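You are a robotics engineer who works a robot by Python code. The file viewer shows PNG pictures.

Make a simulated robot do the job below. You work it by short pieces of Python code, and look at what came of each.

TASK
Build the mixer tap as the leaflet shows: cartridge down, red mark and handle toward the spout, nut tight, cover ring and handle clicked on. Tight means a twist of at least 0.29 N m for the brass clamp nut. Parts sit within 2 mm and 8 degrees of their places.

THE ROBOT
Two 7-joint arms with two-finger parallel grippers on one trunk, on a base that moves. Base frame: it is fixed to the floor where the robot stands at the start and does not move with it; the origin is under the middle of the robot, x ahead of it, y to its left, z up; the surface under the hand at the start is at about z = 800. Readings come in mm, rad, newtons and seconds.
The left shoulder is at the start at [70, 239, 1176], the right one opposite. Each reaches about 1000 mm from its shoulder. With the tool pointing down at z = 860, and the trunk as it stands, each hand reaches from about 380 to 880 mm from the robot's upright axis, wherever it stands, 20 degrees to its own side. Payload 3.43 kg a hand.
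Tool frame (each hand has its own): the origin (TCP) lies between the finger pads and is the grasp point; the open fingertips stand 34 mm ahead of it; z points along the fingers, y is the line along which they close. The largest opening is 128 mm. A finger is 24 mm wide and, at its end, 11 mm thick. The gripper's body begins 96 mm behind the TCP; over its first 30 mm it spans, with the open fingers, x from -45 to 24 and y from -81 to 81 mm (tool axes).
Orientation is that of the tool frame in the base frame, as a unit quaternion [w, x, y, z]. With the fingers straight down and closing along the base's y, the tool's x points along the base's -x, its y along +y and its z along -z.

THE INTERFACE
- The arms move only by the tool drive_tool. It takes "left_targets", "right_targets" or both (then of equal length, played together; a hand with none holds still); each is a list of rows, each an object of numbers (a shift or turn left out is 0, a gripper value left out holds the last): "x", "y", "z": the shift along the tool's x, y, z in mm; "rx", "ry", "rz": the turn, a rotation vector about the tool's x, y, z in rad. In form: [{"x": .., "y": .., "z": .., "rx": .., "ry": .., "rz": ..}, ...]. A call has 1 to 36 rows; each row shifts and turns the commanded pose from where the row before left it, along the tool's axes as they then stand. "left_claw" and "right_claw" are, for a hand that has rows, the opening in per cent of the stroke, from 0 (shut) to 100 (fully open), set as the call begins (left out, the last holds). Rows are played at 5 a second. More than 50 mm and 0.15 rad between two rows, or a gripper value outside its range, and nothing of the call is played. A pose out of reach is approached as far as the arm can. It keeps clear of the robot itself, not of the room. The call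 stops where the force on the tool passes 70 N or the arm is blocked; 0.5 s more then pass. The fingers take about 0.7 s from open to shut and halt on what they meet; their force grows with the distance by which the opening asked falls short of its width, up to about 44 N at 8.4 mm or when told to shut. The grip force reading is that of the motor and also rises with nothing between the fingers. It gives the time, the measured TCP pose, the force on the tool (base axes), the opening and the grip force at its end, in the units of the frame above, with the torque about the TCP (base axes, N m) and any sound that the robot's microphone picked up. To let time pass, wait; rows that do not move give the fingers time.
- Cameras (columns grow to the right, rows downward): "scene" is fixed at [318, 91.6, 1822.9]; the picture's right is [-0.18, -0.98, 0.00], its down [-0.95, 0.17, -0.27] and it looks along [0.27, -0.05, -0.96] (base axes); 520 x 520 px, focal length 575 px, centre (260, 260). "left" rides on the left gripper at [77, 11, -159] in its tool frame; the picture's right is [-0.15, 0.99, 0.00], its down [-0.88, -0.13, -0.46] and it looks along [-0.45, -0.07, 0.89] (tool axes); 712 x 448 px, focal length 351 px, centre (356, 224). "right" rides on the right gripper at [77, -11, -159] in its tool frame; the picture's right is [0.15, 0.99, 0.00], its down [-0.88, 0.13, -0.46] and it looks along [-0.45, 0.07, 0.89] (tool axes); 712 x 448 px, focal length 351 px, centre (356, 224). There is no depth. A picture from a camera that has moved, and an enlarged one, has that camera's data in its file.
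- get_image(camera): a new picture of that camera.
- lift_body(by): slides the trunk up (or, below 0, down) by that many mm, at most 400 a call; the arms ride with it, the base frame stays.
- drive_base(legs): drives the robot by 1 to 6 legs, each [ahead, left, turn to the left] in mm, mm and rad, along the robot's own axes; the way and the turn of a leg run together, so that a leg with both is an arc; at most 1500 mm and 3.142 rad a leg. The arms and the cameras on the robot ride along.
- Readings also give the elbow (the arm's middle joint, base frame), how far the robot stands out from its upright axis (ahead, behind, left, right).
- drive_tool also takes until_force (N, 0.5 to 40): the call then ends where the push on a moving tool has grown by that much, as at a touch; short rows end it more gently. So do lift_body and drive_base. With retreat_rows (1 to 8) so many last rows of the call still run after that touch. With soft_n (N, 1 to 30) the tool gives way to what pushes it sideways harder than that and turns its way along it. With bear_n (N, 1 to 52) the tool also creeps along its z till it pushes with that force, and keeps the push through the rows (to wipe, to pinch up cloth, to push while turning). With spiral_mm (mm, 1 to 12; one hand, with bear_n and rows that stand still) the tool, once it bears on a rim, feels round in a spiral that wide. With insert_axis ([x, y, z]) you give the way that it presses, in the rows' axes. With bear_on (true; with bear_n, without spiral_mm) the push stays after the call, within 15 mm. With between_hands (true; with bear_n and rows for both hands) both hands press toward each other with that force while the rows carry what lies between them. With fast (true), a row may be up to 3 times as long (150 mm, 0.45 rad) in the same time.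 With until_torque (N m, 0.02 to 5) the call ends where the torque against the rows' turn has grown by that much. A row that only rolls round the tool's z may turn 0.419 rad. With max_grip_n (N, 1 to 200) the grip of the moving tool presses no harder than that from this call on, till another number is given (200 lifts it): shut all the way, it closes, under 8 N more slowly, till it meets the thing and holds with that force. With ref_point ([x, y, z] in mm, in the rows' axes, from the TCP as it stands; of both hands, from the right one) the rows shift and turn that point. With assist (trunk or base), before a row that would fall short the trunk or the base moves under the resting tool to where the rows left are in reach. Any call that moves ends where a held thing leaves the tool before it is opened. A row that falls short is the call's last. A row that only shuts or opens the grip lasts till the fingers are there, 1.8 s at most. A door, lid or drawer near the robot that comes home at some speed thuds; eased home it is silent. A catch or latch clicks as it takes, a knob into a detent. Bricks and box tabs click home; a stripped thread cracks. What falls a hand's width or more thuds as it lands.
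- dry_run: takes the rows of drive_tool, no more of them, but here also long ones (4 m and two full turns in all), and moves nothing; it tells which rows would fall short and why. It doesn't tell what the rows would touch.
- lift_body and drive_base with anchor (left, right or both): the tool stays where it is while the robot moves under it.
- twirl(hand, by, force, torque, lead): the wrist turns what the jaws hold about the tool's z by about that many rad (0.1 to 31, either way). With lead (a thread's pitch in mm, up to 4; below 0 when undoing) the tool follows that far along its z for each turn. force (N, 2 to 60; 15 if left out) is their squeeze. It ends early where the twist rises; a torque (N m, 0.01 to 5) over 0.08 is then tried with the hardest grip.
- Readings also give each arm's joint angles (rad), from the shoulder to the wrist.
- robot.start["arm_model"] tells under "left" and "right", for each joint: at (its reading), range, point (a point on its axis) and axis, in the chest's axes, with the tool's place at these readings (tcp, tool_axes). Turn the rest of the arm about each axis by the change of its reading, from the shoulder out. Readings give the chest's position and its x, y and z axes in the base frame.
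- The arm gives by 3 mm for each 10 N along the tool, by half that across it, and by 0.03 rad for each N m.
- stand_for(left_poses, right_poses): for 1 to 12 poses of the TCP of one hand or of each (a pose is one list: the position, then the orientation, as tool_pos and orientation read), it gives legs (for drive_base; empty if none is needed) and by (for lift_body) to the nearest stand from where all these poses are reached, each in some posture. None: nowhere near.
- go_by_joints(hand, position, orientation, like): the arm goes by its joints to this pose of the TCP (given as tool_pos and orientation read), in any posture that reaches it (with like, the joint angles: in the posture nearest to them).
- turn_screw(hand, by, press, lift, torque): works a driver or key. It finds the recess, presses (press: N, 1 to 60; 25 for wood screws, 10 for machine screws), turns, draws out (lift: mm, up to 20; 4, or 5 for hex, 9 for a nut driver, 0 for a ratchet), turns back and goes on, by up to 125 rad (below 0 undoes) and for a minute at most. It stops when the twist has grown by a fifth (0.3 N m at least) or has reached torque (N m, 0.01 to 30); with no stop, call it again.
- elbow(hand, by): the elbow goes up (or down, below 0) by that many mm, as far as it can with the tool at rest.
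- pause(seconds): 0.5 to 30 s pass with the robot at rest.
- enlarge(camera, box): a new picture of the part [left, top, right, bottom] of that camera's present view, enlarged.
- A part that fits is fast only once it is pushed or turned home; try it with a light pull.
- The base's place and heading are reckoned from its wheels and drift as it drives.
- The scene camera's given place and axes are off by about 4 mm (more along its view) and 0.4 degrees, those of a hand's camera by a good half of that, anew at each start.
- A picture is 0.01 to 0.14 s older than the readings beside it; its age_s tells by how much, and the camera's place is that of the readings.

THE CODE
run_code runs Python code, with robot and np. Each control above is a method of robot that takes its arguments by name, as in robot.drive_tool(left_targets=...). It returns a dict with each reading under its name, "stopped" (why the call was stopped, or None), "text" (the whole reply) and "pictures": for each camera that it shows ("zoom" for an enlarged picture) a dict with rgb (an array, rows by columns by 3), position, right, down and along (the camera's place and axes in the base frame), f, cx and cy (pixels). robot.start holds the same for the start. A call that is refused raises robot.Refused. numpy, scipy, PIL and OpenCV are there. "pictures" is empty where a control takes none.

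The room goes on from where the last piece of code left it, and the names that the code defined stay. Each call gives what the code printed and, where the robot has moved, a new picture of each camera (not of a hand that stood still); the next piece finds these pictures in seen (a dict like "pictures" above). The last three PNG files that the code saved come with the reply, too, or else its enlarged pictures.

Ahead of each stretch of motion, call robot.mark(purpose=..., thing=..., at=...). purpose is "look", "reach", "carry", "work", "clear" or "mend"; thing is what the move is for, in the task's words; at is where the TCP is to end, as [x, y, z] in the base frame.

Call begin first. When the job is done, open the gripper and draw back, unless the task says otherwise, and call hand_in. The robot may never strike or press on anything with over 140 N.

Request:
begin()

```text
The code runs in /workdir/runs/start0.
clock: 0.0
left_tool_pos: [450.9, 263.7, 1147.1]
left_orientation: [-0.001, -0.002, 1.0, -0.001]
left_ft_force: [0.2, 0.5, 0.5]
left_wrist_torque: [0.0, -0.03, -0.02]
left_finger_gap: 128.0
left_grasp_force: 0.0
left_joint angles: [1.702, 0.881, -1.075, 2.145, -1.148, 2.009, -1.761]
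left_elbow: [360.7, 553.7, 1230.8]
right_tool_pos: [493.9, -168.9, 1092.2]
right_orientation: [-0.001, 0.0, 1.0, 0.0]
right_ft_force: [-0.6, 0.4, 0.4]
right_wrist_torque: [-0.01, 0.0, 0.0]
right_finger_gap: 127.9
right_grasp_force: 0.1
right_joint angles: [1.614, 0.654, -1.164, 2.073, -1.323, 1.929, -1.669]
right_elbow: [425.9, -475.6, 1205.7]
trunk travel left (down, up): [-656.0, 284.0]
robot x, y, heading: [-2.2, -0.4, -0.001]
stands out: [540.0, 299.0, 633.0, 556.0]
chest position: [3.8, 0.6, 1175.8]
chest axes: [[1.0, 0.0, -0.0039], [0.0, 1.0, -0.0004], [0.0039, 0.0004, 1.0]]
at 0 s; pictures: scene, right, left
```

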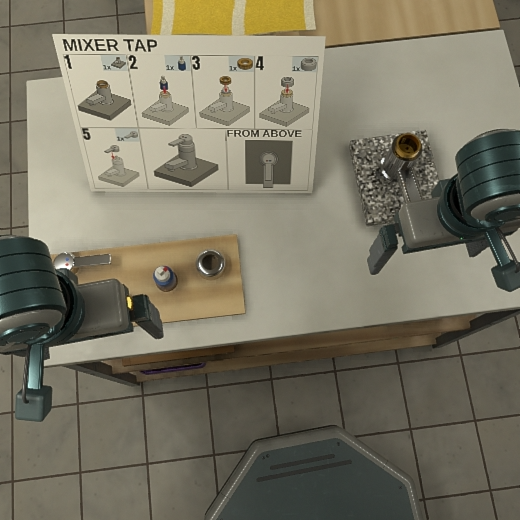

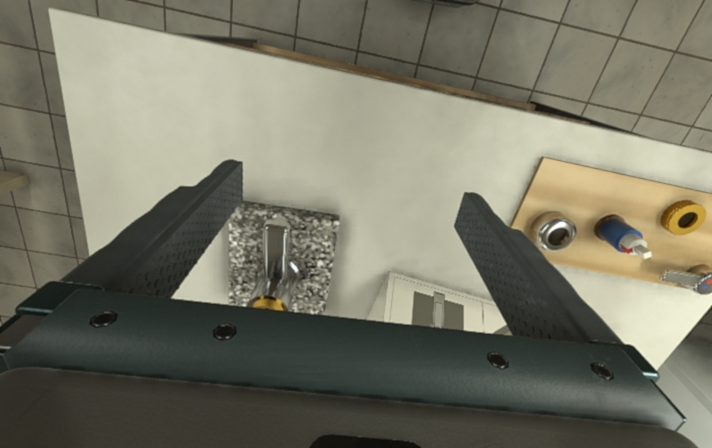

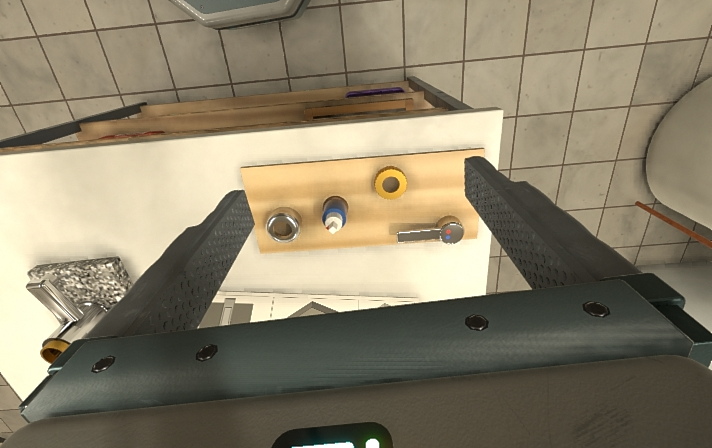

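```python
from PIL import Image
import json
def save(p,name):
    Image.fromarray(np.asarray(p['rgb']).astype('uint8')).save(name)
def zoom(cam,box,name=None):
    r=robot.enlarge(camera=cam,box=box)
    p=r['pictures']['zoom']
    if name: save(p,name)
    return p
z1=zoom('scene',[50,25,200,135],'a.png')
z2=zoom('scene',[185,25,335,135],'b.png')
z3=zoom('scene',[70,115,320,200],'c.png')
print({k:(v if k!='rgb' else v.shape) for k,v in z1.items()})
print(robot.start.keys())
print(robot.start['arm_model'])
```

```text
{'position': array([ 318. ,   91.6, 1822.9]), 'right': array([-0.1758, -0.9844,  0.    ]), 'down': array([-0.947 ,  0.1691, -0.273 ]), 'along': array([ 0.2687, -0.048 , -0.962 ]), 'f': 1991.9, 'cx': 728.0, 'cy': 884.0, 'age_s': 0.078, 'rgb': (520, 520, 3)}
dict_keys(['stopped', 'text', 'clock', 'left_tool_pos', 'left_orientation', 'left_ft_force', 'left_wrist_torque', 'left_finger_gap', 'left_grasp_force', 'left_joint angles', 'left_elbow', 'right_tool_pos', 'right_orientation', 'right_ft_force', 'right_wrist_torque', 'right_finger_gap', 'right_grasp_force', 'right_joint angles', 'right_elbow', 'trunk travel left (down, up)', 'robot x, y, heading', 'stands out', 'chest position', 'chest axes', 'pictures', 'arm_model'])
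{'left': {'at': [1.70205, 0.88139, -1.07582, 2.14466, -1.14825, 2.00887, -1.76086], 'range': [[-1.15192, 2.96706], [-0.40143, 2.56563], [-2.56563, 2.56563], [0.03491, 2.51327], [-2.86234, 2.86234], [-2.00713, 2.00713], [-3.00197, 3.00197]], 'point': [[65.4, 162.8, 0.7], [65.4, 239.0, 0.7], [146.4, 338.1, 11.8], [355.3, 551.2, 55.9], [401.6, 466.7, 114.0], [440.3, 263.2, 211.3], [440.7, 263.2, 156.3]], 'axis': [[0.0, -1.0, -0.0004], [-0.1348, -0.0004, 0.9909], [-0.6303, -0.7715, -0.086], [0.4817, -0.3018, -0.8227], [-0.1691, 0.8892, -0.4252], [0.9818, 0.1899, 0.0067], [-0.0067, -0.0003, 1.0]], 'slides': [False, False, False, False, False, False, False], 'tcp': [441.9, 263.2, -24.7], 'tool_axes': [[-1.0, -0.001, -0.0067], [-0.001, 1.0, 0.0002], [0.0067, 0.0003, -1.0]]}, 'right': {'at': [1.61356, 0.65467, -1.16379, 2.07397, -1.32348, 1.92946, -1.66923], 'range': [[-1.15192, 2.96706], [-0.40143, 2.56563], [-2.56563, 2.56563], [0.03491, 2.51327], [-2.86234, 2.86234], [-2.00713, 2.00713], [-3.00197, 3.00197]], 'point': [[65.4, -163.7, 0.6], [65.4, -239.9, 0.5], [167.3, -318.1, 5.3], [422.5, -477.0, 30.0], [463.5, -382.5, 75.6], [484.3, -169.3, 156.1], [484.7, -169.3, 101.1]], 'axis': [[0.0, -1.0, -0.0004], [0.0467, 0.0004, -0.9989], [0.7924, -0.6089, 0.0368], [-0.2836, -0.3143, 0.906], [0.091, 0.9317, 0.3517], [-0.995, 0.0997, -0.0067], [0.0068, 0.0002, -1.0]], 'slides': [False, False, False, False, False, False, False], 'tcp': [485.9, -169.3, -79.9], 'tool_axes': [[-1.0, 0.0014, -0.0068], [0.0014, 1.0, 0.0002], [0.0068, 0.0002, -1.0]]}}
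at 0 s; pictures: a.png, b.png, c.png
```

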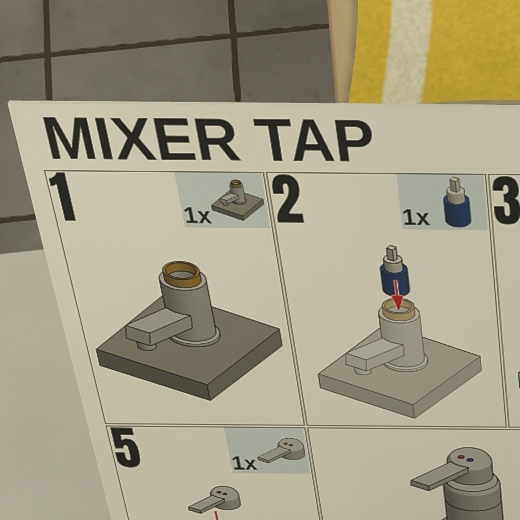

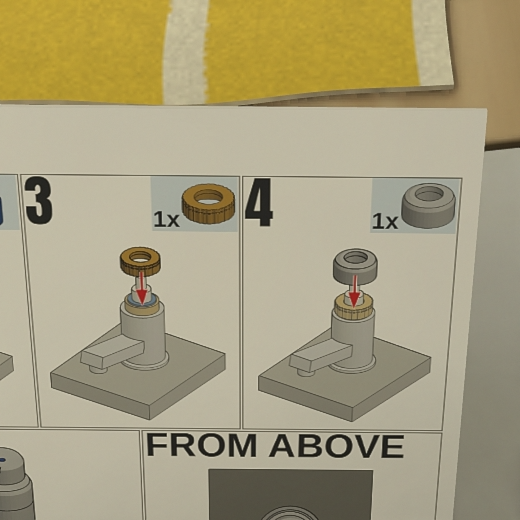

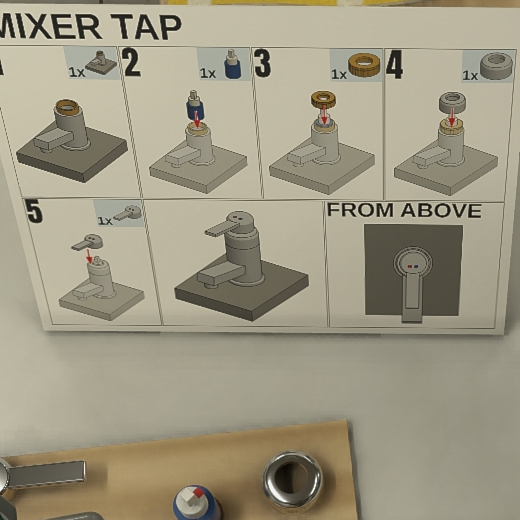

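```python
zoom('scene',[75,120,155,200],'a.png')
zoom('scene',[145,120,230,200],'b.png')
zb=zoom('scene',[345,120,455,230],'c.png')
```

```text
at 0 s; pictures: a.png, b.png, c.png
```

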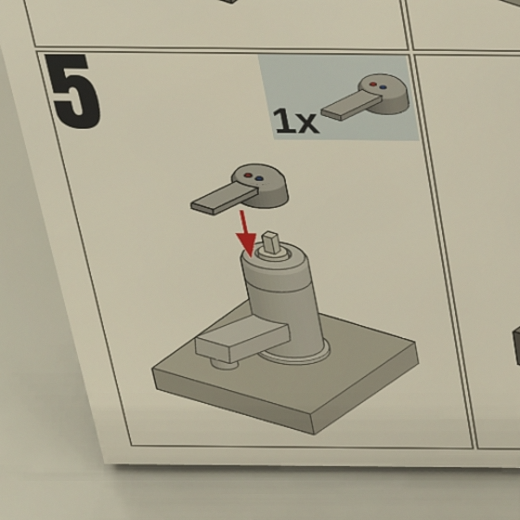

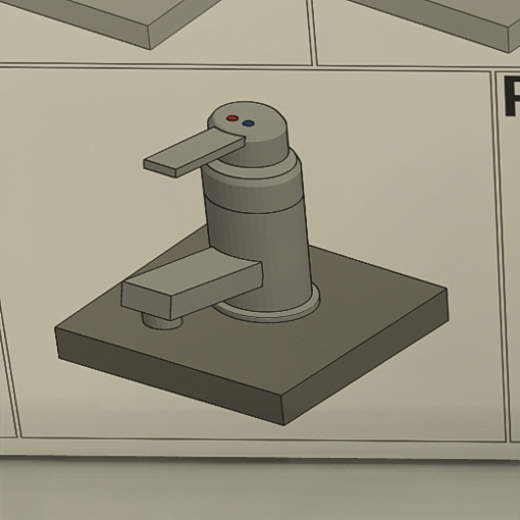

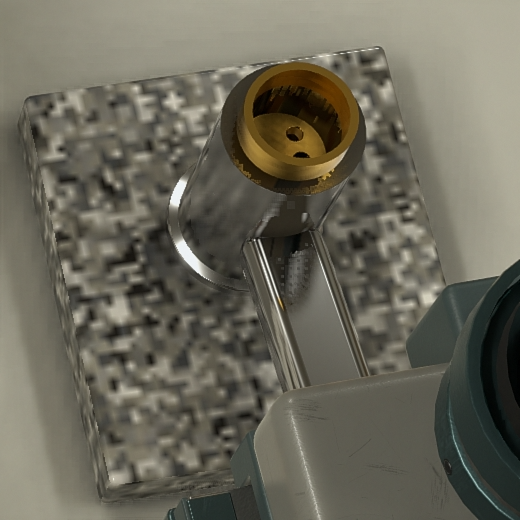

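```python
zl1=zoom('left',[255,180,365,250],'a.png')
zl2=zoom('left',[360,160,480,250],'b.png')
zs=zoom('scene',[145,230,235,310],'c.png')
print(zl1['rgb'].shape)
```

```text
(448, 712, 3)
at 0 s; pictures: a.png, b.png, c.png
```

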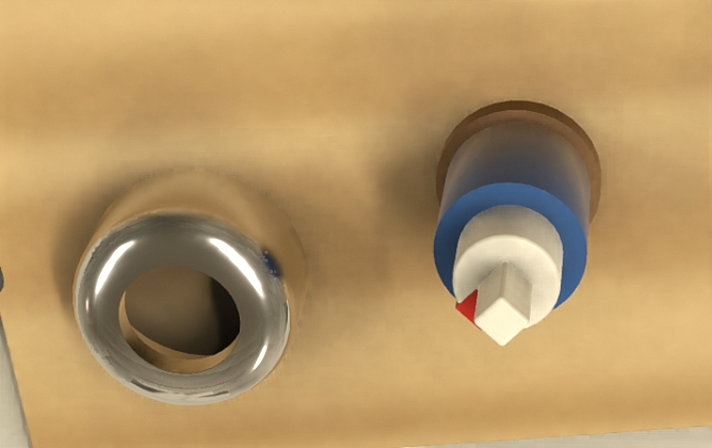

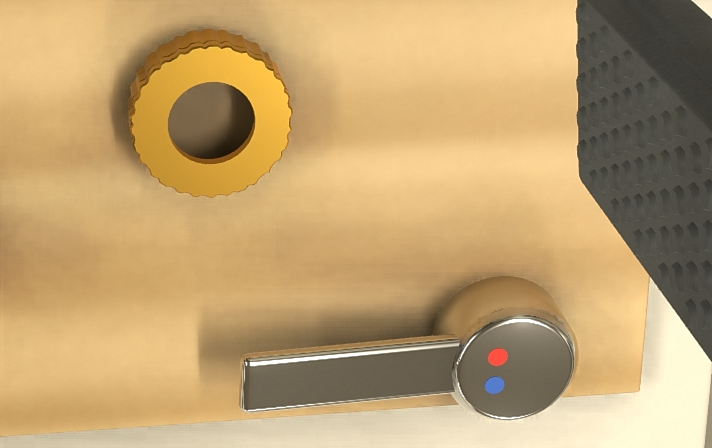

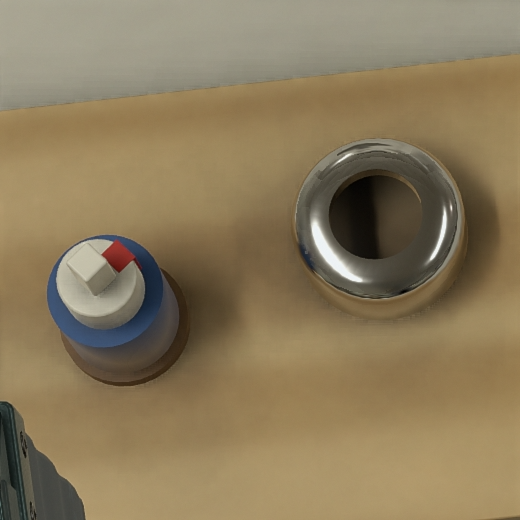

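```python
from scipy.spatial.transform import Rotation as Rot
from scipy.optimize import least_squares
import cv2
np.set_printoptions(precision=3,suppress=True,linewidth=150)
def ray(p,u,v):
    d=np.array(p['along'])+np.array(p['right'])*(u-p['cx'])/p['f']+np.array(p['down'])*(v-p['cy'])/p['f']
    return np.array(p['position'],float),d/np.linalg.norm(d)
def atz(p,u,v,z):
    o,d=ray(p,u,v); return o+d*(z-o[2])/d[2]
def proj(p,X):
    X=np.array(X,float)-np.array(p['position'])
    a=X@np.array(p['along'])
    return np.stack([p['cx']+p['f']*(X@np.array(p['right']))/a,p['cy']+p['f']*(X@np.array(p['down']))/a],-1)
def tri(obs):
    A=np.zeros((3,3));b=np.zeros(3)
    for p,u,v in obs:
        o,d=ray(p,u,v);M=np.eye(3)-np.outer(d,d);A+=M;b+=M@o
    X=np.linalg.solve(A,b)
    res=[np.linalg.norm(np.cross(X-ray(p,u,v)[0],ray(p,u,v)[1])) for p,u,v in obs]
    return X,np.array(res)
zr1=zoom('right',[520,190,660,280],'a.png')
zr2=zoom('right',[210,200,360,320],'b.png')
zl3=zoom('left',[10,250,150,370],'c.png')
```

```text
at 0 s; pictures: a.png, b.png, c.png
```

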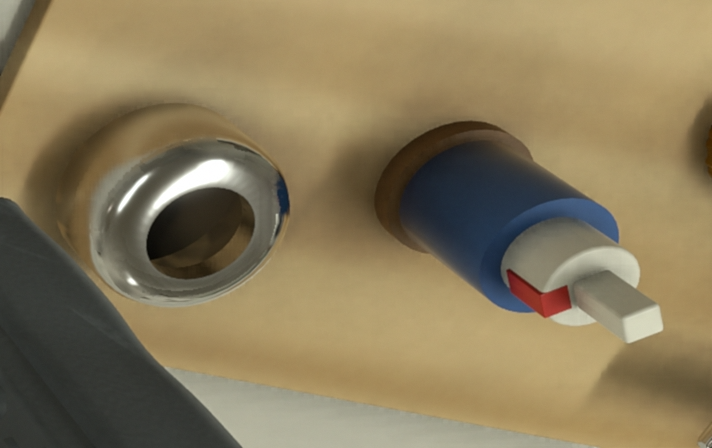

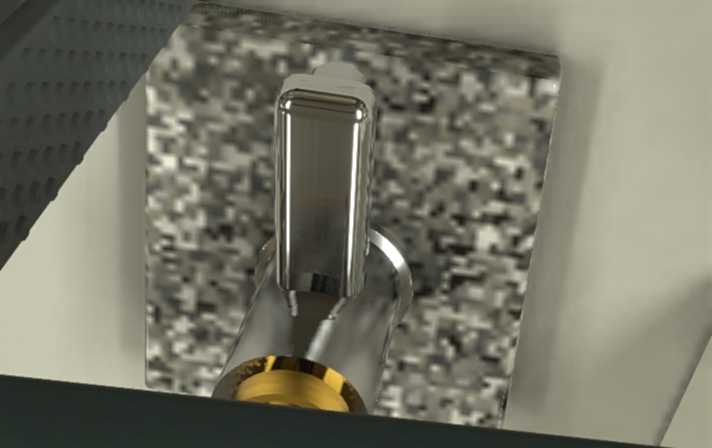

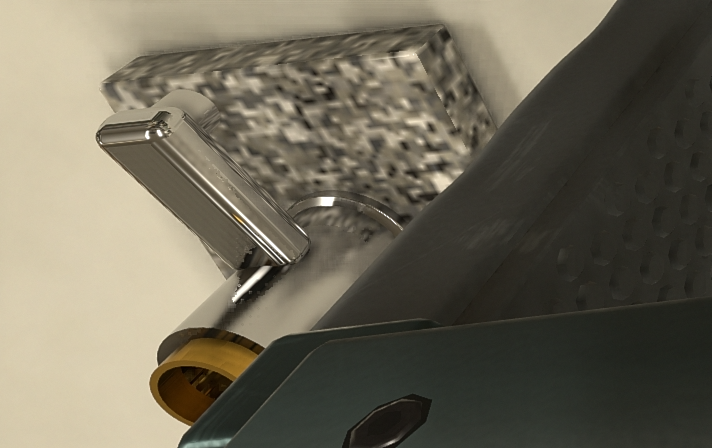

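```python
print('stem',tri([(zs,87,262),(zl1,502,322),(zr1,642,324)]))
print(tri([(zl1,502,322),(zr1,642,324)]),tri([(zs,87,262),(zr1,642,324)]),tri([(zs,87,262),(zl1,502,322)]))
print('ring',tri([(zs,375,215),(zl1,180,320),(zr1,200,233)]))
print('blue top',tri([(zs,105,291),(zl1,510,248),(zr1,550,255)]))
print('white top',tri([(zs,98,278),(zl1,506,283),(zr1,591,285)]))
print('recess',tri([(zs,125,322),(zl1,519,182),(zr1,455,188)]))
print('body',tri([(zb,302,115),(zl3,200,398)]))
zr3=zoom('right',[640,190,712,300],'a.png')
zs2=zoom('scene',[45,225,125,295],'b.png')
zb2=zoom('scene',[380,125,435,180],'c.png')
```

```text
stem (array([594.316, 212.768, 879.457]), array([2.233, 2.193, 2.624]))
(array([594.616, 211.373, 879.825]), array([2.072, 2.072])) (array([595.931, 214.727, 877.52 ]), array([1.957, 1.957])) (array([590.386, 213.112, 885.844]), array([1.335, 1.335]))
ring (array([607.626, 129.11 , 830.937]), array([2.262, 2.253, 2.736]))
blue top (array([593.727, 212.905, 845.731]), array([2.143, 2.69 , 2.735]))
white top (array([593.951, 212.602, 861.526]), array([2.104, 2.109, 2.455]))
recess (array([594.022, 212.809, 807.171]), array([2.406, 2.207, 2.667]))
body (array([ 728.609, -245.509,  917.829]), array([2.301, 2.301]))
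at 0 s; pictures: a.png, b.png, c.png
```

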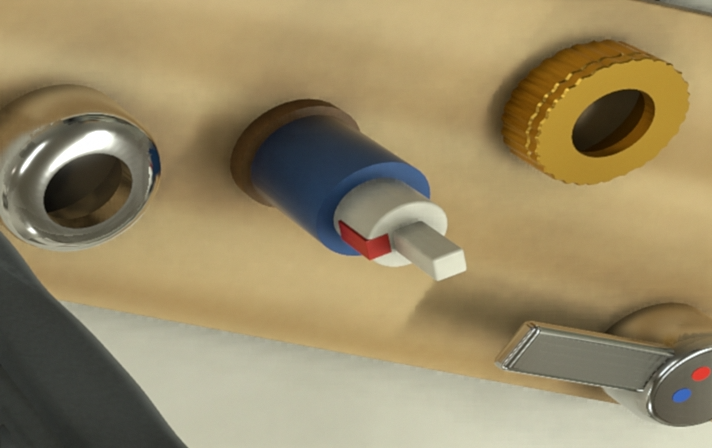

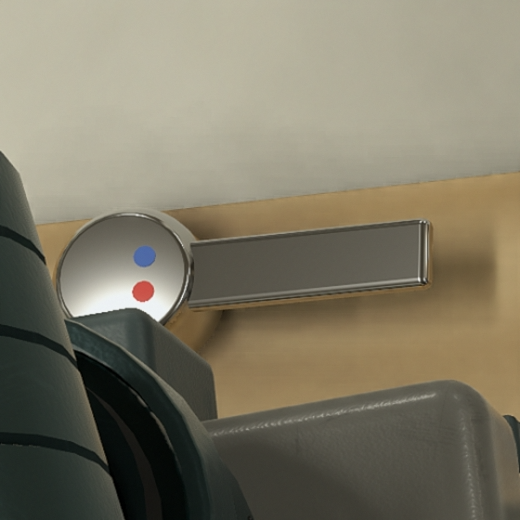

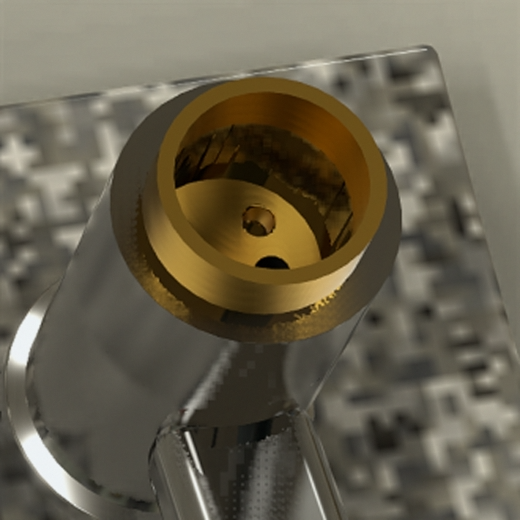

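```python
S0=robot.start['pictures']['scene'];L0=robot.start['pictures']['left'];R0=robot.start['pictures']['right']
print('nut',tri([(zl2,211,122),(zr3,613,122)]))
print('h red',tri([(zl2,497,357),(zr3,701,374),(zs2,143,291)]))
print('h blue',tri([(zl2,494,385),(zr3,682,396),(zs2,144.5,256.5)]))
print('h tip',tri([(zl2,243,383),(zr3,514,346),(zs2,428,252)]))
print('spout tip',tri([(zr2,322,95),(zl3,130,137)]))
print('spout root',tri([(zr2,318,293),(zb,285,236)]))
print('slab',tri([(zr2,559,80),(zl3,415,52),(zb,108,489)]),tri([(zr2,560,57),(zl3,442,25),(zb,101,501)]))
for uv in [(27,97),(384,46),(108,489)]: print('slab corner',atz(zb,*uv,818))
for uv in [(60,364),(500,311),(27,80),(500,30)]: print('table',atz(S0,*uv,800))
for uv in [(90,192),(313,193)]: print('leaflet bottom',atz(S0,*uv,800))
for z in (900,950,1000):
    print('leaflet top',atz(S0,52,34,z),atz(S0,325,36,z))
for z in (200,300,400): print('base',atz(S0,255,438,z),atz(S0,337,427,z))
print(tri([(S0,255,438),(L0,287,18)]),tri([(S0,337,427),(L0,213,28)]))
def qdown(yaw):
    R=Rot.from_euler('z',yaw)*Rot.from_quat([0,1,0,0]); q=R.as_quat(); return [q[3],q[0],q[1],q[2]]
print(robot.stand_for(left_poses=[[594,213,896]+qdown(2.16),[729,-245,960]+qdown(0),[729,-245,1040]+qdown(0),[729,-245,945]+qdown(3),[635,370,850]+qdown(1.57),[607,129,850]+qdown(0)]))
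```

```text
nut (array([562.79 , 300.275, 819.879]), array([1.991, 1.991]))
h red (array([649.57 , 382.152, 827.434]), array([2.62 , 2.609, 2.99 ]))
h blue (array([659.418, 380.856, 827.636]), array([2.616, 2.733, 3.008]))
h tip (array([644.857, 302.536, 832.505]), array([2.694, 2.807, 2.653]))
spout tip (array([ 620.557, -245.411,  881.22 ]), array([0.343, 0.343]))
spout root (array([ 704.414, -244.248,  871.588]), array([1.186, 1.186]))
slab (array([ 632.635, -169.03 ,  820.943]), array([2.858, 1.778, 2.319])) (array([ 633.513, -170.025,  799.655]), array([2.66 , 3.137, 1.824]))
slab corner [ 804.073 -173.234  818.   ]
slab corner [ 800.896 -322.733  818.   ]
slab corner [ 632.833 -167.455  818.   ]
table [478.288 420.539 800.   ]
table [ 433.354 -369.071  800.   ]
table [1061.     439.617  800.   ]
table [1006.954 -540.396  800.   ]
leaflet bottom [794.172 337.211 800.   ]
leaflet bottom [717.087 -82.72  800.   ]
leaflet top [1079.116  352.754  900.   ] [ 984.618 -151.406  900.   ]
leaflet top [1037.881  338.605  950.   ] [ 948.502 -138.241  950.   ]
leaflet top [ 996.646  324.457 1000.   ] [ 912.387 -125.075 1000.   ]
base [282.129 111.681 200.   ] [ 271.103 -112.199  200.   ]
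base [284.339 110.444 300.   ] [273.993 -99.642 300.   ]
base [286.549 109.206 400.   ] [276.883 -87.084 400.   ]
(array([284.355, 110.597, 263.607]), array([0.873, 0.873])) (array([ 270.652, -115.344,  175.523]), array([0.265, 0.265]))
{'stopped': None, 'text': 'legs: [[150.0, -150.0, 0.0]]\nby: 0.0', 'legs': [[150.0, -150.0, 0.0]], 'by': 0.0, 'pictures': {}}
at 0 s; pictures: scene
```

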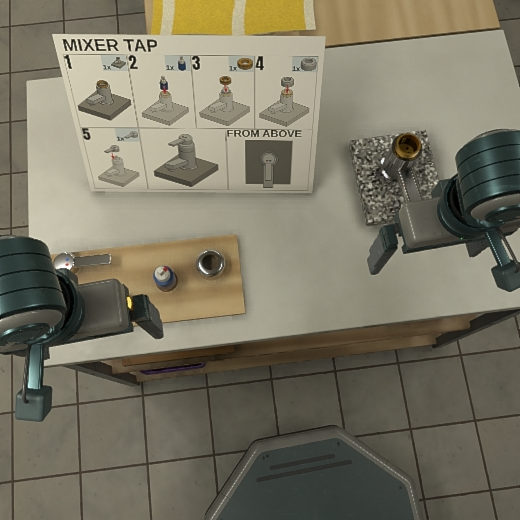

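```python
import time
def zpx(cam,u,v,k=6,name=None):
    W,H=(520,520) if cam=='scene' else (712,448)
    w,h=W/k/2,H/k/2
    u=min(max(u,w),W-w);v=min(max(v,h),H-h)
    return zoom(cam,[float(u-w),float(v-h),float(u+w),float(v+h)],name)
def zat(cam,X,k=6,name=None):
    p=robot.get_image(camera=cam)['pictures'][cam]
    u,v=proj(p,X); return zpx(cam,u,v,k,name)
def mosaic(cam,k=4,vmax=None):
    W,H=(520,520) if cam=='scene' else (712,448)
    img=np.zeros((H*k,W*k,3),np.uint8)
    for j in range(k):
        if vmax and j*H/k>=vmax: break
        for i in range(k):
            p=zoom(cam,[i*W/k,j*H/k,(i+1)*W/k,(j+1)*H/k])
            if i==0 and j==0: P=dict(p)
            assert abs(p['cx']+i*W-P['cx'])<0.2 and abs(p['cy']+j*H-P['cy'])<0.2,(p['cx'],p['cy'],i,j)
            img[j*H:(j+1)*H,i*W:(i+1)*W]=p['rgb']
    P['rgb']=img
    return P
t=time.time()
ML0=mosaic('left',4);print(time.time()-t,{k:v for k,v in ML0.items() if k!='rgb'})
MR0=mosaic('right',4,330);MS0=mosaic('scene',4,380)
f0a=zpx('left',238,205,8,'a.png');f0b=zpx('left',475,175,8,'b.png')
st0=zpx('left',333,222,12,'c.png')
print(st0['f'])
```

```text
4.774920463562012 {'position': array([ 373. ,  276.2, 1305.2]), 'right': array([0.147, 0.989, 0.   ]), 'down': array([ 0.881, -0.131,  0.454]), 'along': array([ 0.449, -0.067, -0.891]), 'f': 1402.6, 'cx': 1424.0, 'cy': 896.0, 'age_s': 0.075}
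4200.4
at 0 s; pictures: a.png, b.png, c.png
```

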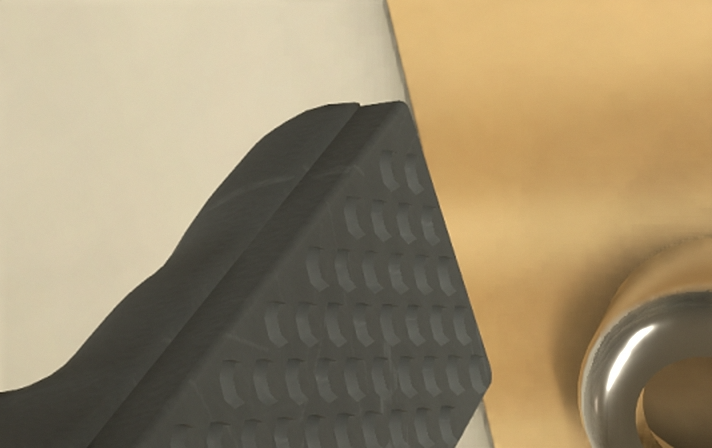

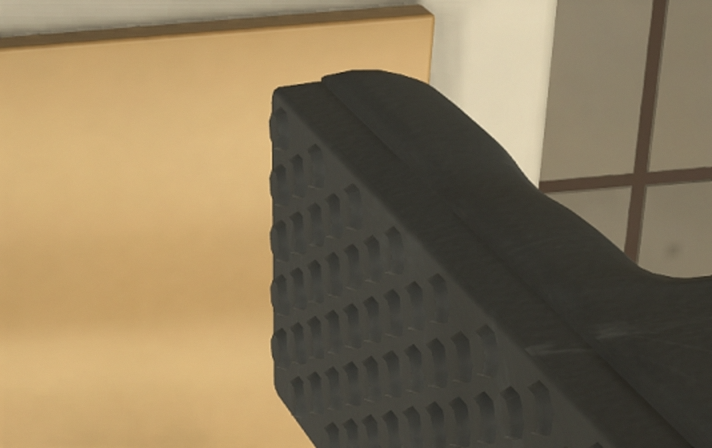

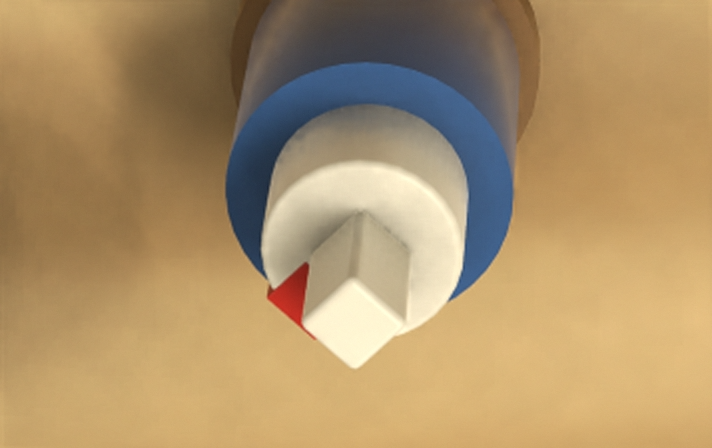

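```python
def pose(r,h='left'):
    q=r[h+'_orientation']; return np.array(r[h+'_tool_pos'],float),Rot.from_quat([q[1],q[2],q[3],q[0]]).as_matrix()
p0,Rm0=pose(robot.start)
def intool(p,u,v,T,z):
    o,d=ray(p,u,v);o=T[1].T@(o-T[0]);d=T[1].T@d
    return o+d*(z-o[2])/d[2]
print('cam in tool',Rm0.T@(L0['position']-p0),Rm0.T@L0['right'],Rm0.T@L0['down'],Rm0.T@L0['along'],robot.start['left_orientation'],L0['f'])
for p,u,v in [(f0a,406,100),(f0a,493,385),(f0b,272,88),(f0b,273,388)]: print(intool(p,u,v,(p0,Rm0),34))
c=np.array([atz(st0,u,v,880) for u,v in [(355,277),(407,323),(354,370),(301,324)]])
print(c,c.mean(0))
for i in range(4):
    d=c[(i+1)%4]-c[i];print(np.linalg.norm(d),np.degrees(np.arctan2(d[1],d[0])))
print('blue dia',np.linalg.norm(atz(st0,226,190,846)-atz(st0,513,190,846)),'white',np.linalg.norm(atz(st0,262,250,862)-atz(st0,465,250,862)))
d=atz(zs,119,255,862)-atz(zs,98,278,862);print('red',np.degrees(np.arctan2(d[1],d[0])))
print('nut',np.linalg.norm(atz(zl2,130,122,820)-atz(zl2,292,122,820)),np.linalg.norm(atz(zl2,168,122,820)-atz(zl2,255,122,820)))
print('ring',np.linalg.norm(atz(zl1,76,300,825)-atz(zl1,300,290,825)),np.linalg.norm(atz(zl1,119,320,831)-atz(zl1,241,320,831)))
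print('body',np.linalg.norm(atz(zb2,157,178,918)-atz(zb2,387,178,918)),np.linalg.norm(atz(zb2,173,178,918)-atz(zb2,371,178,918)),atz(zb2,272,179,918))
AM=robot.start['arm_model']
def fk(q,h='left'):
    m=AM[h];R=np.eye(3);t=np.zeros(3);pts=[]
    for i in range(7):
        a=np.array(m['axis'][i]);p=np.array(m['point'][i]);pts.append(R@p+t)
        Ri=Rot.from_rotvec(a/np.linalg.norm(a)*(q[i]-m['at'][i])).as_matrix()
        t=t+R@(p-Ri@p);R=R@Ri
    return R@np.array(m['tcp'])+t,R@np.array(m['tool_axes']).T,np.array(pts)
def Rdown(yaw): return Rot.from_euler('z',yaw).as_matrix()@np.diag([-1.,1,-1])
def ik(P,yaw,base,q0=None):
    Rb=Rot.from_euler('z',base[2]).as_matrix()
    Pc=Rb.T@(np.array(P,float)-[base[0],base[1],0])-[3.8,0.6,1175.8];Rc=Rb.T@Rdown(yaw)
    q0=np.array(AM['left']['at']) if q0 is None else q0
    q0=q0.copy();q0[6]+=yaw-base[2]
    def f(q):
        p,R,_=fk(q);return np.r_[p-Pc,300*Rot.from_matrix(R@Rc.T).as_rotvec(),1*(q-q0)]
    s=least_squares(f,q0);return s.x,np.abs(s.fun[:6]).max().round(1),Rb@(fk(s.x)[2][3]+[3.8,0.6,1175.8])+[base[0],base[1],0]
print(ik([594,213,896],2.2,(0,0,0)))
B=(40,-120,-0.35)
for P,y in [([729,-245,1030],0),([729,-245,950],0),([729,-245,950],3.1),([563,300,842],0),([607,129,845],0),([655,385,845],1.45),([655,385,950],1.45)]:
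    print(P,y,ik(P,y,B))
```

```text
cam in tool [  78.166   12.496 -157.969] [-0.151  0.989 -0.002] [-0.88  -0.135 -0.455] [-0.451 -0.067  0.89 ] [-0.001, -0.002, 1.0, -0.001] 350.7
[ 13.368 -63.064  34.   ]
[-10.31  -63.349  34.   ]
[12.912 64.599 34.   ]
[-10.024  64.415  34.   ]
[[586.289 212.696 880.   ]
 [593.013 217.545 880.   ]
 [598.165 210.452 880.   ]
 [591.357 205.501 880.   ]] [592.206 211.549 880.   ]
8.290427868016362 35.80154873602836
8.767093011343777 -54.00701128949269
8.41834620655347 -143.9753397506163
8.80037723343594 125.15984066412585
blue dia 34.96530249353823 white 24.043548419016197
red -50.070834736032324
nut 47.79432880458513 25.667324728388316
ring 54.27484496488582 29.184327016363007
body 42.24790236848012 36.369933343300346 [ 731.592 -244.7    918.   ]
(array([ 1.343,  0.709, -1.37 ,  1.815, -1.723,  1.662,  0.141]), np.float64(0.0), array([ 407.994,  494.208, 1106.193]))
[729, -245, 1030] 0 (array([ 1.592,  0.387, -1.36 ,  1.358, -1.595,  1.79 , -1.82 ]), np.float64(0.0), array([ 616.129,   65.43 , 1193.499]))
[729, -245, 950] 0 (array([ 1.487,  0.402, -1.405,  1.388, -1.668,  1.689, -1.817]), np.float64(0.0), array([ 615.794,   71.564, 1149.457]))
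[729, -245, 950] 3.1 (array([ 1.487,  0.401, -1.405,  1.388, -1.668,  1.689,  1.283]), np.float64(0.0), array([ 615.792,   71.487, 1149.455]))
[563, 300, 842] 0 (array([ 1.292,  1.716, -1.628,  2.095, -1.705,  1.267, -2.393]), np.float64(0.0), array([ 306.662,  493.941, 1182.969]))
[607, 129, 845] 0 (array([ 1.196,  1.33 , -1.427,  2.137, -1.762,  1.435, -1.979]), np.float64(0.0), array([ 445.643,  421.663, 1132.629]))
[655, 385, 845] 1.45 (array([ 1.275,  1.621, -1.557,  1.67 , -1.584,  1.292, -1.291]), np.float64(0.0), array([ 344.383,  481.135, 1173.943]))
[655, 385, 950] 1.45 (array([ 1.423,  1.653, -1.415,  1.702, -1.557,  1.581, -1.292]), np.float64(0.0), array([ 332.184,  485.69 , 1182.123]))
at 0 s; pictures: none, as the robot has not moved
```

```python
last=robot.start
LOG=[]
def show(r):
    global last
    last=r;LOG.append(r)
    p,R=pose(r)
    yaw=np.degrees(np.arctan2(-R[1,0],-R[0,0]))
    print('t',r['clock'],'pos',p,'yaw %.2f'%yaw,'zaxis',R[:,2],'F',r['left_ft_force'],'T',r['left_wrist_torque'],'gap',r['left_finger_gap'],'grip',r['left_grasp_force'],'stopped',r['stopped'])
    for l in r['text'].split('\n'):
        if not any(l.startswith(k) for k in ('left_','right_','clock','trunk','robot x','stands','chest')): print('  >',l)
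def rows_from(poses,T):
    p,R=T;rows=[]
    for p1,R1 in poses:
        d=R.T@(p1-p);w=Rot.from_matrix(R.T@R1).as_rotvec()
        rows.append(dict(x=float(d[0]),y=float(d[1]),z=float(d[2]),rx=float(w[0]),ry=float(w[1]),rz=float(w[2])));p,R=p1,R1
    return rows
def plan(T,pts,R1,vmax=40,wmax=0.14,rot_span=(0,1),blend=40,ramp=3):
    p,R=T
    P=[np.array(p,float)]+[np.array(x,float) for x in pts]
    D=[P[0]]
    for i in range(1,len(P)-1):
        a,b,c=P[i-1],P[i],P[i+1]
        l1=min(blend,np.linalg.norm(a-b)/2);l2=min(blend,np.linalg.norm(c-b)/2)
        s=b+(a-b)/np.linalg.norm(a-b)*l1;e=b+(c-b)/np.linalg.norm(c-b)*l2
        D+=[(1-t)**2*s+2*t*(1-t)*b+t*t*e for t in np.linspace(0,1,15)]
    D.append(P[-1]);D=np.array(D)
    S=np.r_[0,np.cumsum(np.linalg.norm(np.diff(D,axis=0),axis=1))]
    w=Rot.from_matrix(R.T@R1).as_rotvec()
    need=max(S[-1]/vmax,np.linalg.norm(w)/wmax/(rot_span[1]-rot_span[0]))
    n=1
    while True:
        v=np.array([min(1,(i+1)/ramp,(n-i)/ramp) for i in range(n)])
        if v.sum()>=need: break
        n+=1
    u=np.cumsum(v)/v.sum();out=[]
    for x in u:
        pp=np.array([np.interp(x*S[-1],S,D[:,k]) for k in range(3)])
        a=np.clip((x-rot_span[0])/(rot_span[1]-rot_span[0]),0,1)
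        out.append((pp,R@Rot.from_rotvec(w*a).as_matrix()))
    return rows_from(out,T)
CMD=pose(robot.start)
def go(pts,R1,T=None,vmax=40,rot_span=(0,1),blend=40,ramp=3,**kw):
    global CMD
    rows=plan(T or CMD,pts,R1,vmax=vmax,rot_span=rot_span,blend=blend,ramp=ramp)
    r=robot.drive_tool(left_targets=rows,**kw);print(len(rows),'rows');show(r)
    CMD=(np.array(pts[-1],float),R1) if not r['stopped'] else pose(r)
    return r
yc=np.radians(125.6)
print(robot.dry_run(left_targets=plan(CMD,[[593,212,945]],Rdown(yc)))['text'])
robot.mark(purpose='reach',thing='cartridge',at=[593,212,898])
r=go([[593,212,945]],Rdown(yc),left_claw=35)
r1=r
ML1=mosaic('left',4,330)
p1,Rm1=pose(r)
print('cam in tool',Rm1.T@(ML1['position']-p1),Rm1.T@ML1['right'],Rm1.T@ML1['down'],Rm1.T@ML1['along'])
st1=zat('left',[593,212,860],3.5,'a.png')
```

```text
every row is in reach
18 rows
t 5.0 pos [591.5 211.2 946.4] yaw 125.13 zaxis [-0.004  0.    -1.   ] F [0.1, -0.6, -0.5] T [-0.01, -0.03, 0.01] gap 45.2 grip 0.0 stopped None
  > left joints allow a turn about the tool's z of: [3.142, -2.793]
cam in tool [  75.643   11.164 -157.86 ] [-0.145  0.989 -0.   ] [-0.881 -0.13  -0.455] [-0.451 -0.066  0.89 ]
at 5 s; pictures: scene, left, a.png
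```

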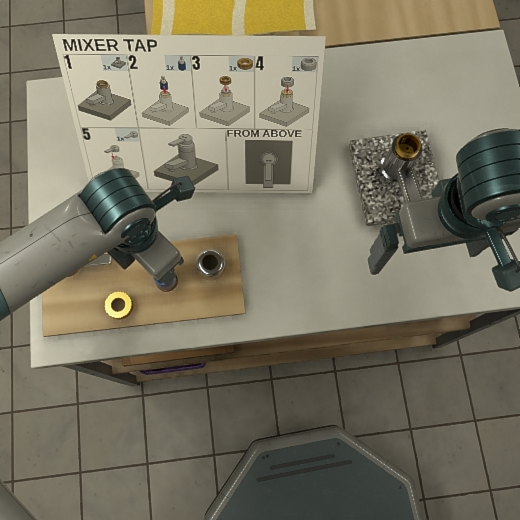

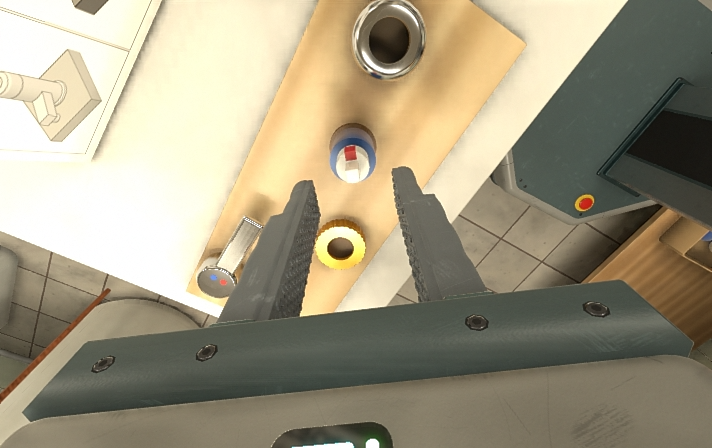

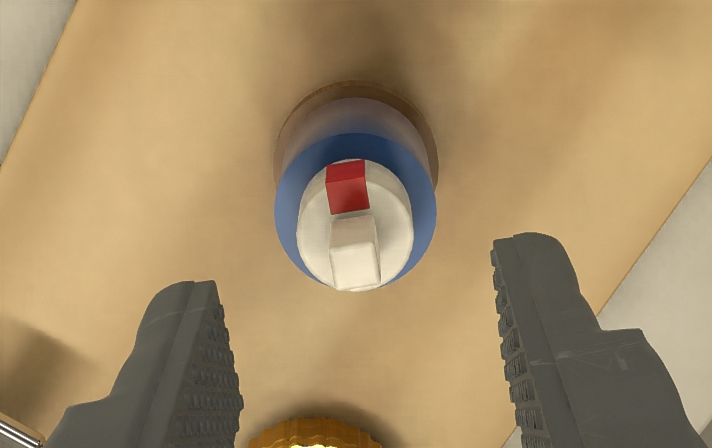

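```python
from scipy.ndimage import map_coordinates,gaussian_filter
def circ(c,r,th,R=None):
    P=np.stack([r*np.cos(th),r*np.sin(th),0*th],-1)
    if R is not None: P=P@R.T
    return np.array(c,float)+P
def smp(img,uv):
    return np.stack([map_coordinates(img[...,k],[uv[...,1]-.5,uv[...,0]-.5],order=1,mode='nearest') for k in range(3)],-1)
def find_circle(p,c,r,arc=(0,360),srch=3.5,dr=0.4,R=None,n=120,clip=14,w=2.5):
    # arc in degrees, 0 = side nearest to the camera
    c=np.array(c,float);o=np.array(p['position'])-c
    if R is not None: o=R.T@o
    a0=np.arctan2(o[1],o[0])
    arcs=[arc] if np.isscalar(arc[0]) else arc
    th=a0+np.radians(np.concatenate([np.linspace(a[0],a[1],max(6,int(n*(a[1]-a[0])/360)),endpoint=False) for a in arcs]))
    sc=p['f']/((c-p['position'])@p['along'])
    uv=proj(p,circ(c,r,th,R));m=int(srch*sc*1.6+20)
    x0,y0=np.maximum(uv.min(0).astype(int)-m,0);x1,y1=uv.max(0).astype(int)+m
    img=gaussian_filter(p['rgb'][y0:y1,x0:x1].astype(float),(1,1,0));off=np.array([x0,y0])
    gy,gx=np.gradient(img,axis=(0,1))
    def nrm(c,r):
        t=proj(p,circ(c,r,th+.01,R))-proj(p,circ(c,r,th-.01,R));t/=np.linalg.norm(t,axis=1)[:,None];return np.stack([t[:,1],-t[:,0]],1)
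    N=nrm(c,r);best=(-1,);st=1.0/sc
    g=np.arange(-srch,srch+1e-6,st) if srch>0 else np.array([0.])
    DX=np.array([[a,b,0] for a in g for b in g])
    for d in (np.arange(-dr,dr+1e-6,min(st*0.7,dr)) if dr>0 else [0]):
        q=proj(p,circ(c,r+d,th,R)[None]+DX[:,None])-off
        qi=np.clip(q.astype(int),0,[img.shape[1]-1,img.shape[0]-1])
        G=np.linalg.norm(gx[qi[...,1],qi[...,0]]*N[None,:,0,None]+gy[qi[...,1],qi[...,0]]*N[None,:,1,None],axis=-1)
        s=(G/(G+clip)).mean(1);i=s.argmax()
        if s[i]>best[0]: best=(s[i],c+DX[i],r+d)
    _,c,r=best
    for it in range(2):
        uv=proj(p,circ(c,r,th,R));N=nrm(c,r);ts=np.arange(-w,w+.01,.1)
        q=uv[:,None]+N[:,None]*ts[None,:,None]-off
        G=np.linalg.norm(smp(img,q+.7*N[:,None])-smp(img,q-.7*N[:,None]),axis=-1)
        k=G.argmax(1);ok=(k>0)&(k<len(ts)-1)&(G.max(1)>3)
        E=(uv+N*ts[k][:,None])[ok]
        nz=np.array([0,0,1.]) if R is None else R[:,2]
        W=np.array([(lambda o,d:o+d*((c-o)@nz)/(d@nz))(*ray(p,*e)) for e in E])
        f=lambda x:np.linalg.norm(W-[x[0],x[1],c[2]],axis=1)-x[2]
        s=least_squares(f,[c[0],c[1],r],loss='cauchy',f_scale=0.4/sc);c=np.array([s.x[0],s.x[1],c[2]]);r=s.x[2]
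    inl=np.abs(s.fun)*sc<1.0
    return dict(c=c,r=r,E=E[inl],frac=inl.sum()/len(th),rms=np.std(s.fun[inl])*sc,p=p,R=R)
def tile(fs,name,size=360,cols=4):
    T=[]
    for F in fs:
        F=F if isinstance(F,list) else [F]
        p=F[0]['p'];uv=np.concatenate([proj(p,circ(f['c'],f['r'],np.linspace(0,6.28,60),f.get('R'))) if 'r' in f else f['E'] for f in F]);m=(uv.max(0)+uv.min(0))/2;h=(uv.max(0)-uv.min(0)).max()*0.62+6
        k=size/(2*h);M=np.array([[k,0,-(m[0]-h-.5)*k],[0,k,-(m[1]-h-.5)*k]])
        im=cv2.warpAffine(np.ascontiguousarray(p['rgb']),M,(size,size),flags=cv2.INTER_CUBIC)
        for f in F:
            for e in f['E']: cv2.circle(im,tuple(np.round((e-m+h)*k).astype(int).tolist()),1,(0,255,0),-1)
        T.append(im)
    while len(T)%cols: T.append(T[0]*0)
    Image.fromarray(np.vstack([np.hstack(T[i:i+cols]) for i in range(0,len(T),cols)])).save(name)
MS1=mosaic('scene',4,380)
OB={}
V={'L0':ML0,'L1':ML1,'R0':MR0,'S0':MS0,'S1':MS1}
G={'blue':([594,212.5,846],17.5),'nuth':([562.8,300.3,820],12.8),'ringh':([607.6,129.1,831],14.6),'dred':([649.6,382.1,827.5],3),'dblue':([659.4,380.9,827.5],3),'rimi':([730,-245,918],18.2),'rimo':([730,-245,918],21.1)}
def ob(v,k,**kw):
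    c,r=G[k];c=kw.pop('c',c);r=kw.pop('r',r)
    f=find_circle(kw.pop('p',None) or V[v],c,r,**kw);OB[v,k]=f;print(v,k,f['c'],'r %.2f frac %.2f rms %.2f'%(f['r'],f['frac'],f['rms']));return f
fs=[]
for v in ['L0','L1','R0','S0']:
    fs.append(ob(v,'blue',arc=(-125,125)))
for v in ['L0','L1','R0','S1']: fs.append(ob(v,'nuth',srch=4.5))
for v in ['L0','L1','R0','S0']: fs.append(ob(v,'ringh'))
for v in ['L0','L1','R0','S0']: fs.append([ob(v,'dred',srch=4.5,n=40),ob(v,'dblue',srch=4.5,n=40)])
tile(fs,'a.png',300)
```

```text
L0 blue [592.246 211.469 846.   ] r 17.50 frac 1.00 rms 0.26
L1 blue [592.188 214.01  846.   ] r 17.60 frac 0.98 rms 0.24
R0 blue [596.935 212.613 846.   ] r 17.53 frac 0.82 rms 0.28
S0 blue [593.103 214.934 846.   ] r 17.58 frac 1.00 rms 0.22
L0 nuth [561.109 300.228 820.   ] r 12.86 frac 1.00 rms 0.14
L1 nuth [560.956 303.003 820.   ] r 12.90 frac 1.00 rms 0.15
R0 nuth [565.412 301.47  820.   ] r 12.83 frac 1.00 rms 0.16
S1 nuth [561.284 304.068 820.   ] r 12.87 frac 1.00 rms 0.15
L0 ringh [605.651 127.79  831.   ] r 14.46 frac 0.83 rms 0.29
L1 ringh [605.621 130.198 831.   ] r 14.48 frac 0.88 rms 0.27
R0 ringh [610.604 128.919 831.   ] r 14.44 frac 1.00 rms 0.32
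S0 ringh [607.138 130.912 831.   ] r 14.61 frac 0.89 rms 0.28
L0 dred [648.001 379.987 827.5  ] r 3.02 frac 1.00 rms 0.16
L0 dblue [657.935 378.726 827.5  ] r 3.01 frac 1.00 rms 0.15
L1 dred [647.712 383.619 827.5  ] r 3.01 frac 1.00 rms 0.16
L1 dblue [657.724 382.381 827.5  ] r 3.01 frac 1.00 rms 0.19
R0 dred [652.397 382.707 827.5  ] r 3.01 frac 1.00 rms 0.24
R0 dblue [662.405 381.563 827.5  ] r 3.02 frac 1.00 rms 0.20
S0 dred [648.033 384.732 827.5  ] r 2.89 frac 1.00 rms 0.17
S0 dblue [658.062 383.555 827.5  ] r 3.04 frac 1.00 rms 0.22
at 5 s; pictures: a.png
```

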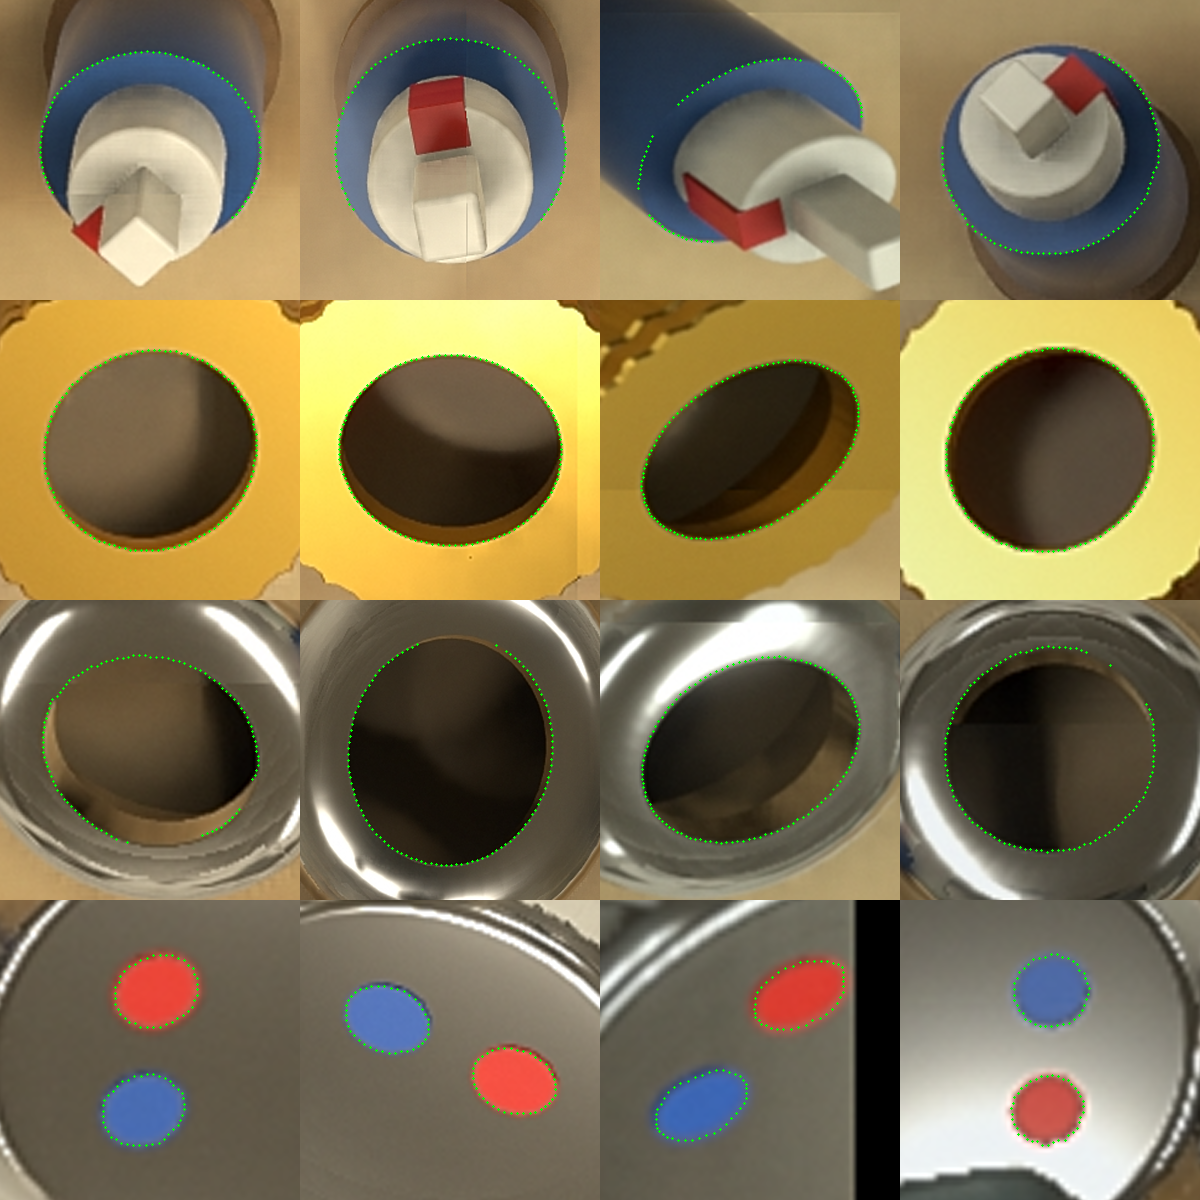

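```python
rr=robot.get_image(camera='right')
print(rr.keys())
for a in (robot.start,r1): print(a['right_tool_pos'],a['right_orientation'],a['right_joint angles'],a['chest position'],a['chest axes'],a['robot x, y, heading'])
for p in (R0,rr['pictures']['right'],L0,ML0,r1['pictures'].get('left',ML1),ML1): print(p['position'],[list(map(float,p[k])) for k in ('right','down','along')])
def fkb(a,h='left'):
    p,R,_=fk(a[h+'_joint angles'],h);C=np.array(a['chest axes']).T
    return C@p+a['chest position'],C@R
for a in (robot.start,r1):
    for h in ('left','right'):
        p,R=fkb(a,h);print(h,p,R[:,2],np.degrees(np.arctan2(-R[1,0],-R[0,0])),a[h+'_tool_pos'],a[h+'_joint angles'])
```

```text
dict_keys(['stopped', 'text', 'taken', 'pictures'])
[493.9, -168.9, 1092.2] [-0.001, 0.0, 1.0, 0.0] [1.614, 0.654, -1.164, 2.073, -1.323, 1.929, -1.669] [3.8, 0.6, 1175.8] [[1.0, 0.0, -0.0039], [0.0, 1.0, -0.0004], [0.0039, 0.0004, 1.0]] [-2.2, -0.4, -0.001]
[494.3, -169.3, 1091.6] [-0.001, 0.0, 1.0, 0.0] [1.62, 0.654, -1.161, 2.072, -1.316, 1.934, -1.669] [5.1, -0.3, 1172.0] [[1.0, 0.0, -0.0043], [0.0, 1.0, -0.0001], [0.0043, 0.0001, 1.0]] [-2.2, -0.4, -0.001]
[ 418.9 -179.6 1249.4] [[-0.1445, 0.9895, 0.0009], [0.8808, 0.1282, 0.4557], [0.4509, 0.0667, -0.8901]]
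[ 418.1 -179.7 1249.4] [[-0.1459, 0.9893, -0.0], [0.8811, 0.13, 0.4546], [0.4497, 0.0663, -0.8907]]
[ 373.   276.2 1305.2] [[0.1468, 0.9892, 0.0], [0.8814, -0.1308, 0.4539], [0.449, -0.0666, -0.8911]]
[ 373.   276.2 1305.2] [[0.1468, 0.9892, 0.0], [0.8814, -0.1308, 0.4539], [0.449, -0.0666, -0.8911]]
[ 626.6  142.9 1104.1] [[-0.8928, -0.4504, 0.0043], [-0.3988, 0.795, 0.4572], [-0.2093, 0.4065, -0.8894]]
[ 626.6  142.9 1104.1] [[-0.8928, -0.4504, 0.0043], [-0.3988, 0.795, 0.4572], [-0.2093, 0.4065, -0.8894]]
left [ 445.5    263.615 1149.441] [ 0.003 -0.    -1.   ] 0.0012771386209323077 [450.9, 263.7, 1147.1] [1.702, 0.881, -1.075, 2.145, -1.148, 2.009, -1.761]
right [ 489.51  -168.377 1094.254] [ 0.003  0.    -1.   ] -0.09607780557030532 [493.9, -168.9, 1092.2] [1.614, 0.654, -1.164, 2.073, -1.323, 1.929, -1.669]
left [587.752 210.904 947.789] [-0.001 -0.    -1.   ] 125.30678181336397 [591.5, 211.2, 946.4] [1.628, 0.728, -1.62, 1.848, -1.532, 1.548, 0.164]
right [ 489.988 -170.064 1093.726] [ 0.003 -0.001 -1.   ] -0.0008775229606810897 [494.3, -169.3, 1091.6] [1.62, 0.654, -1.161, 2.072, -1.316, 1.934, -1.669]
at 5 s; pictures: none, as the robot has not moved
```

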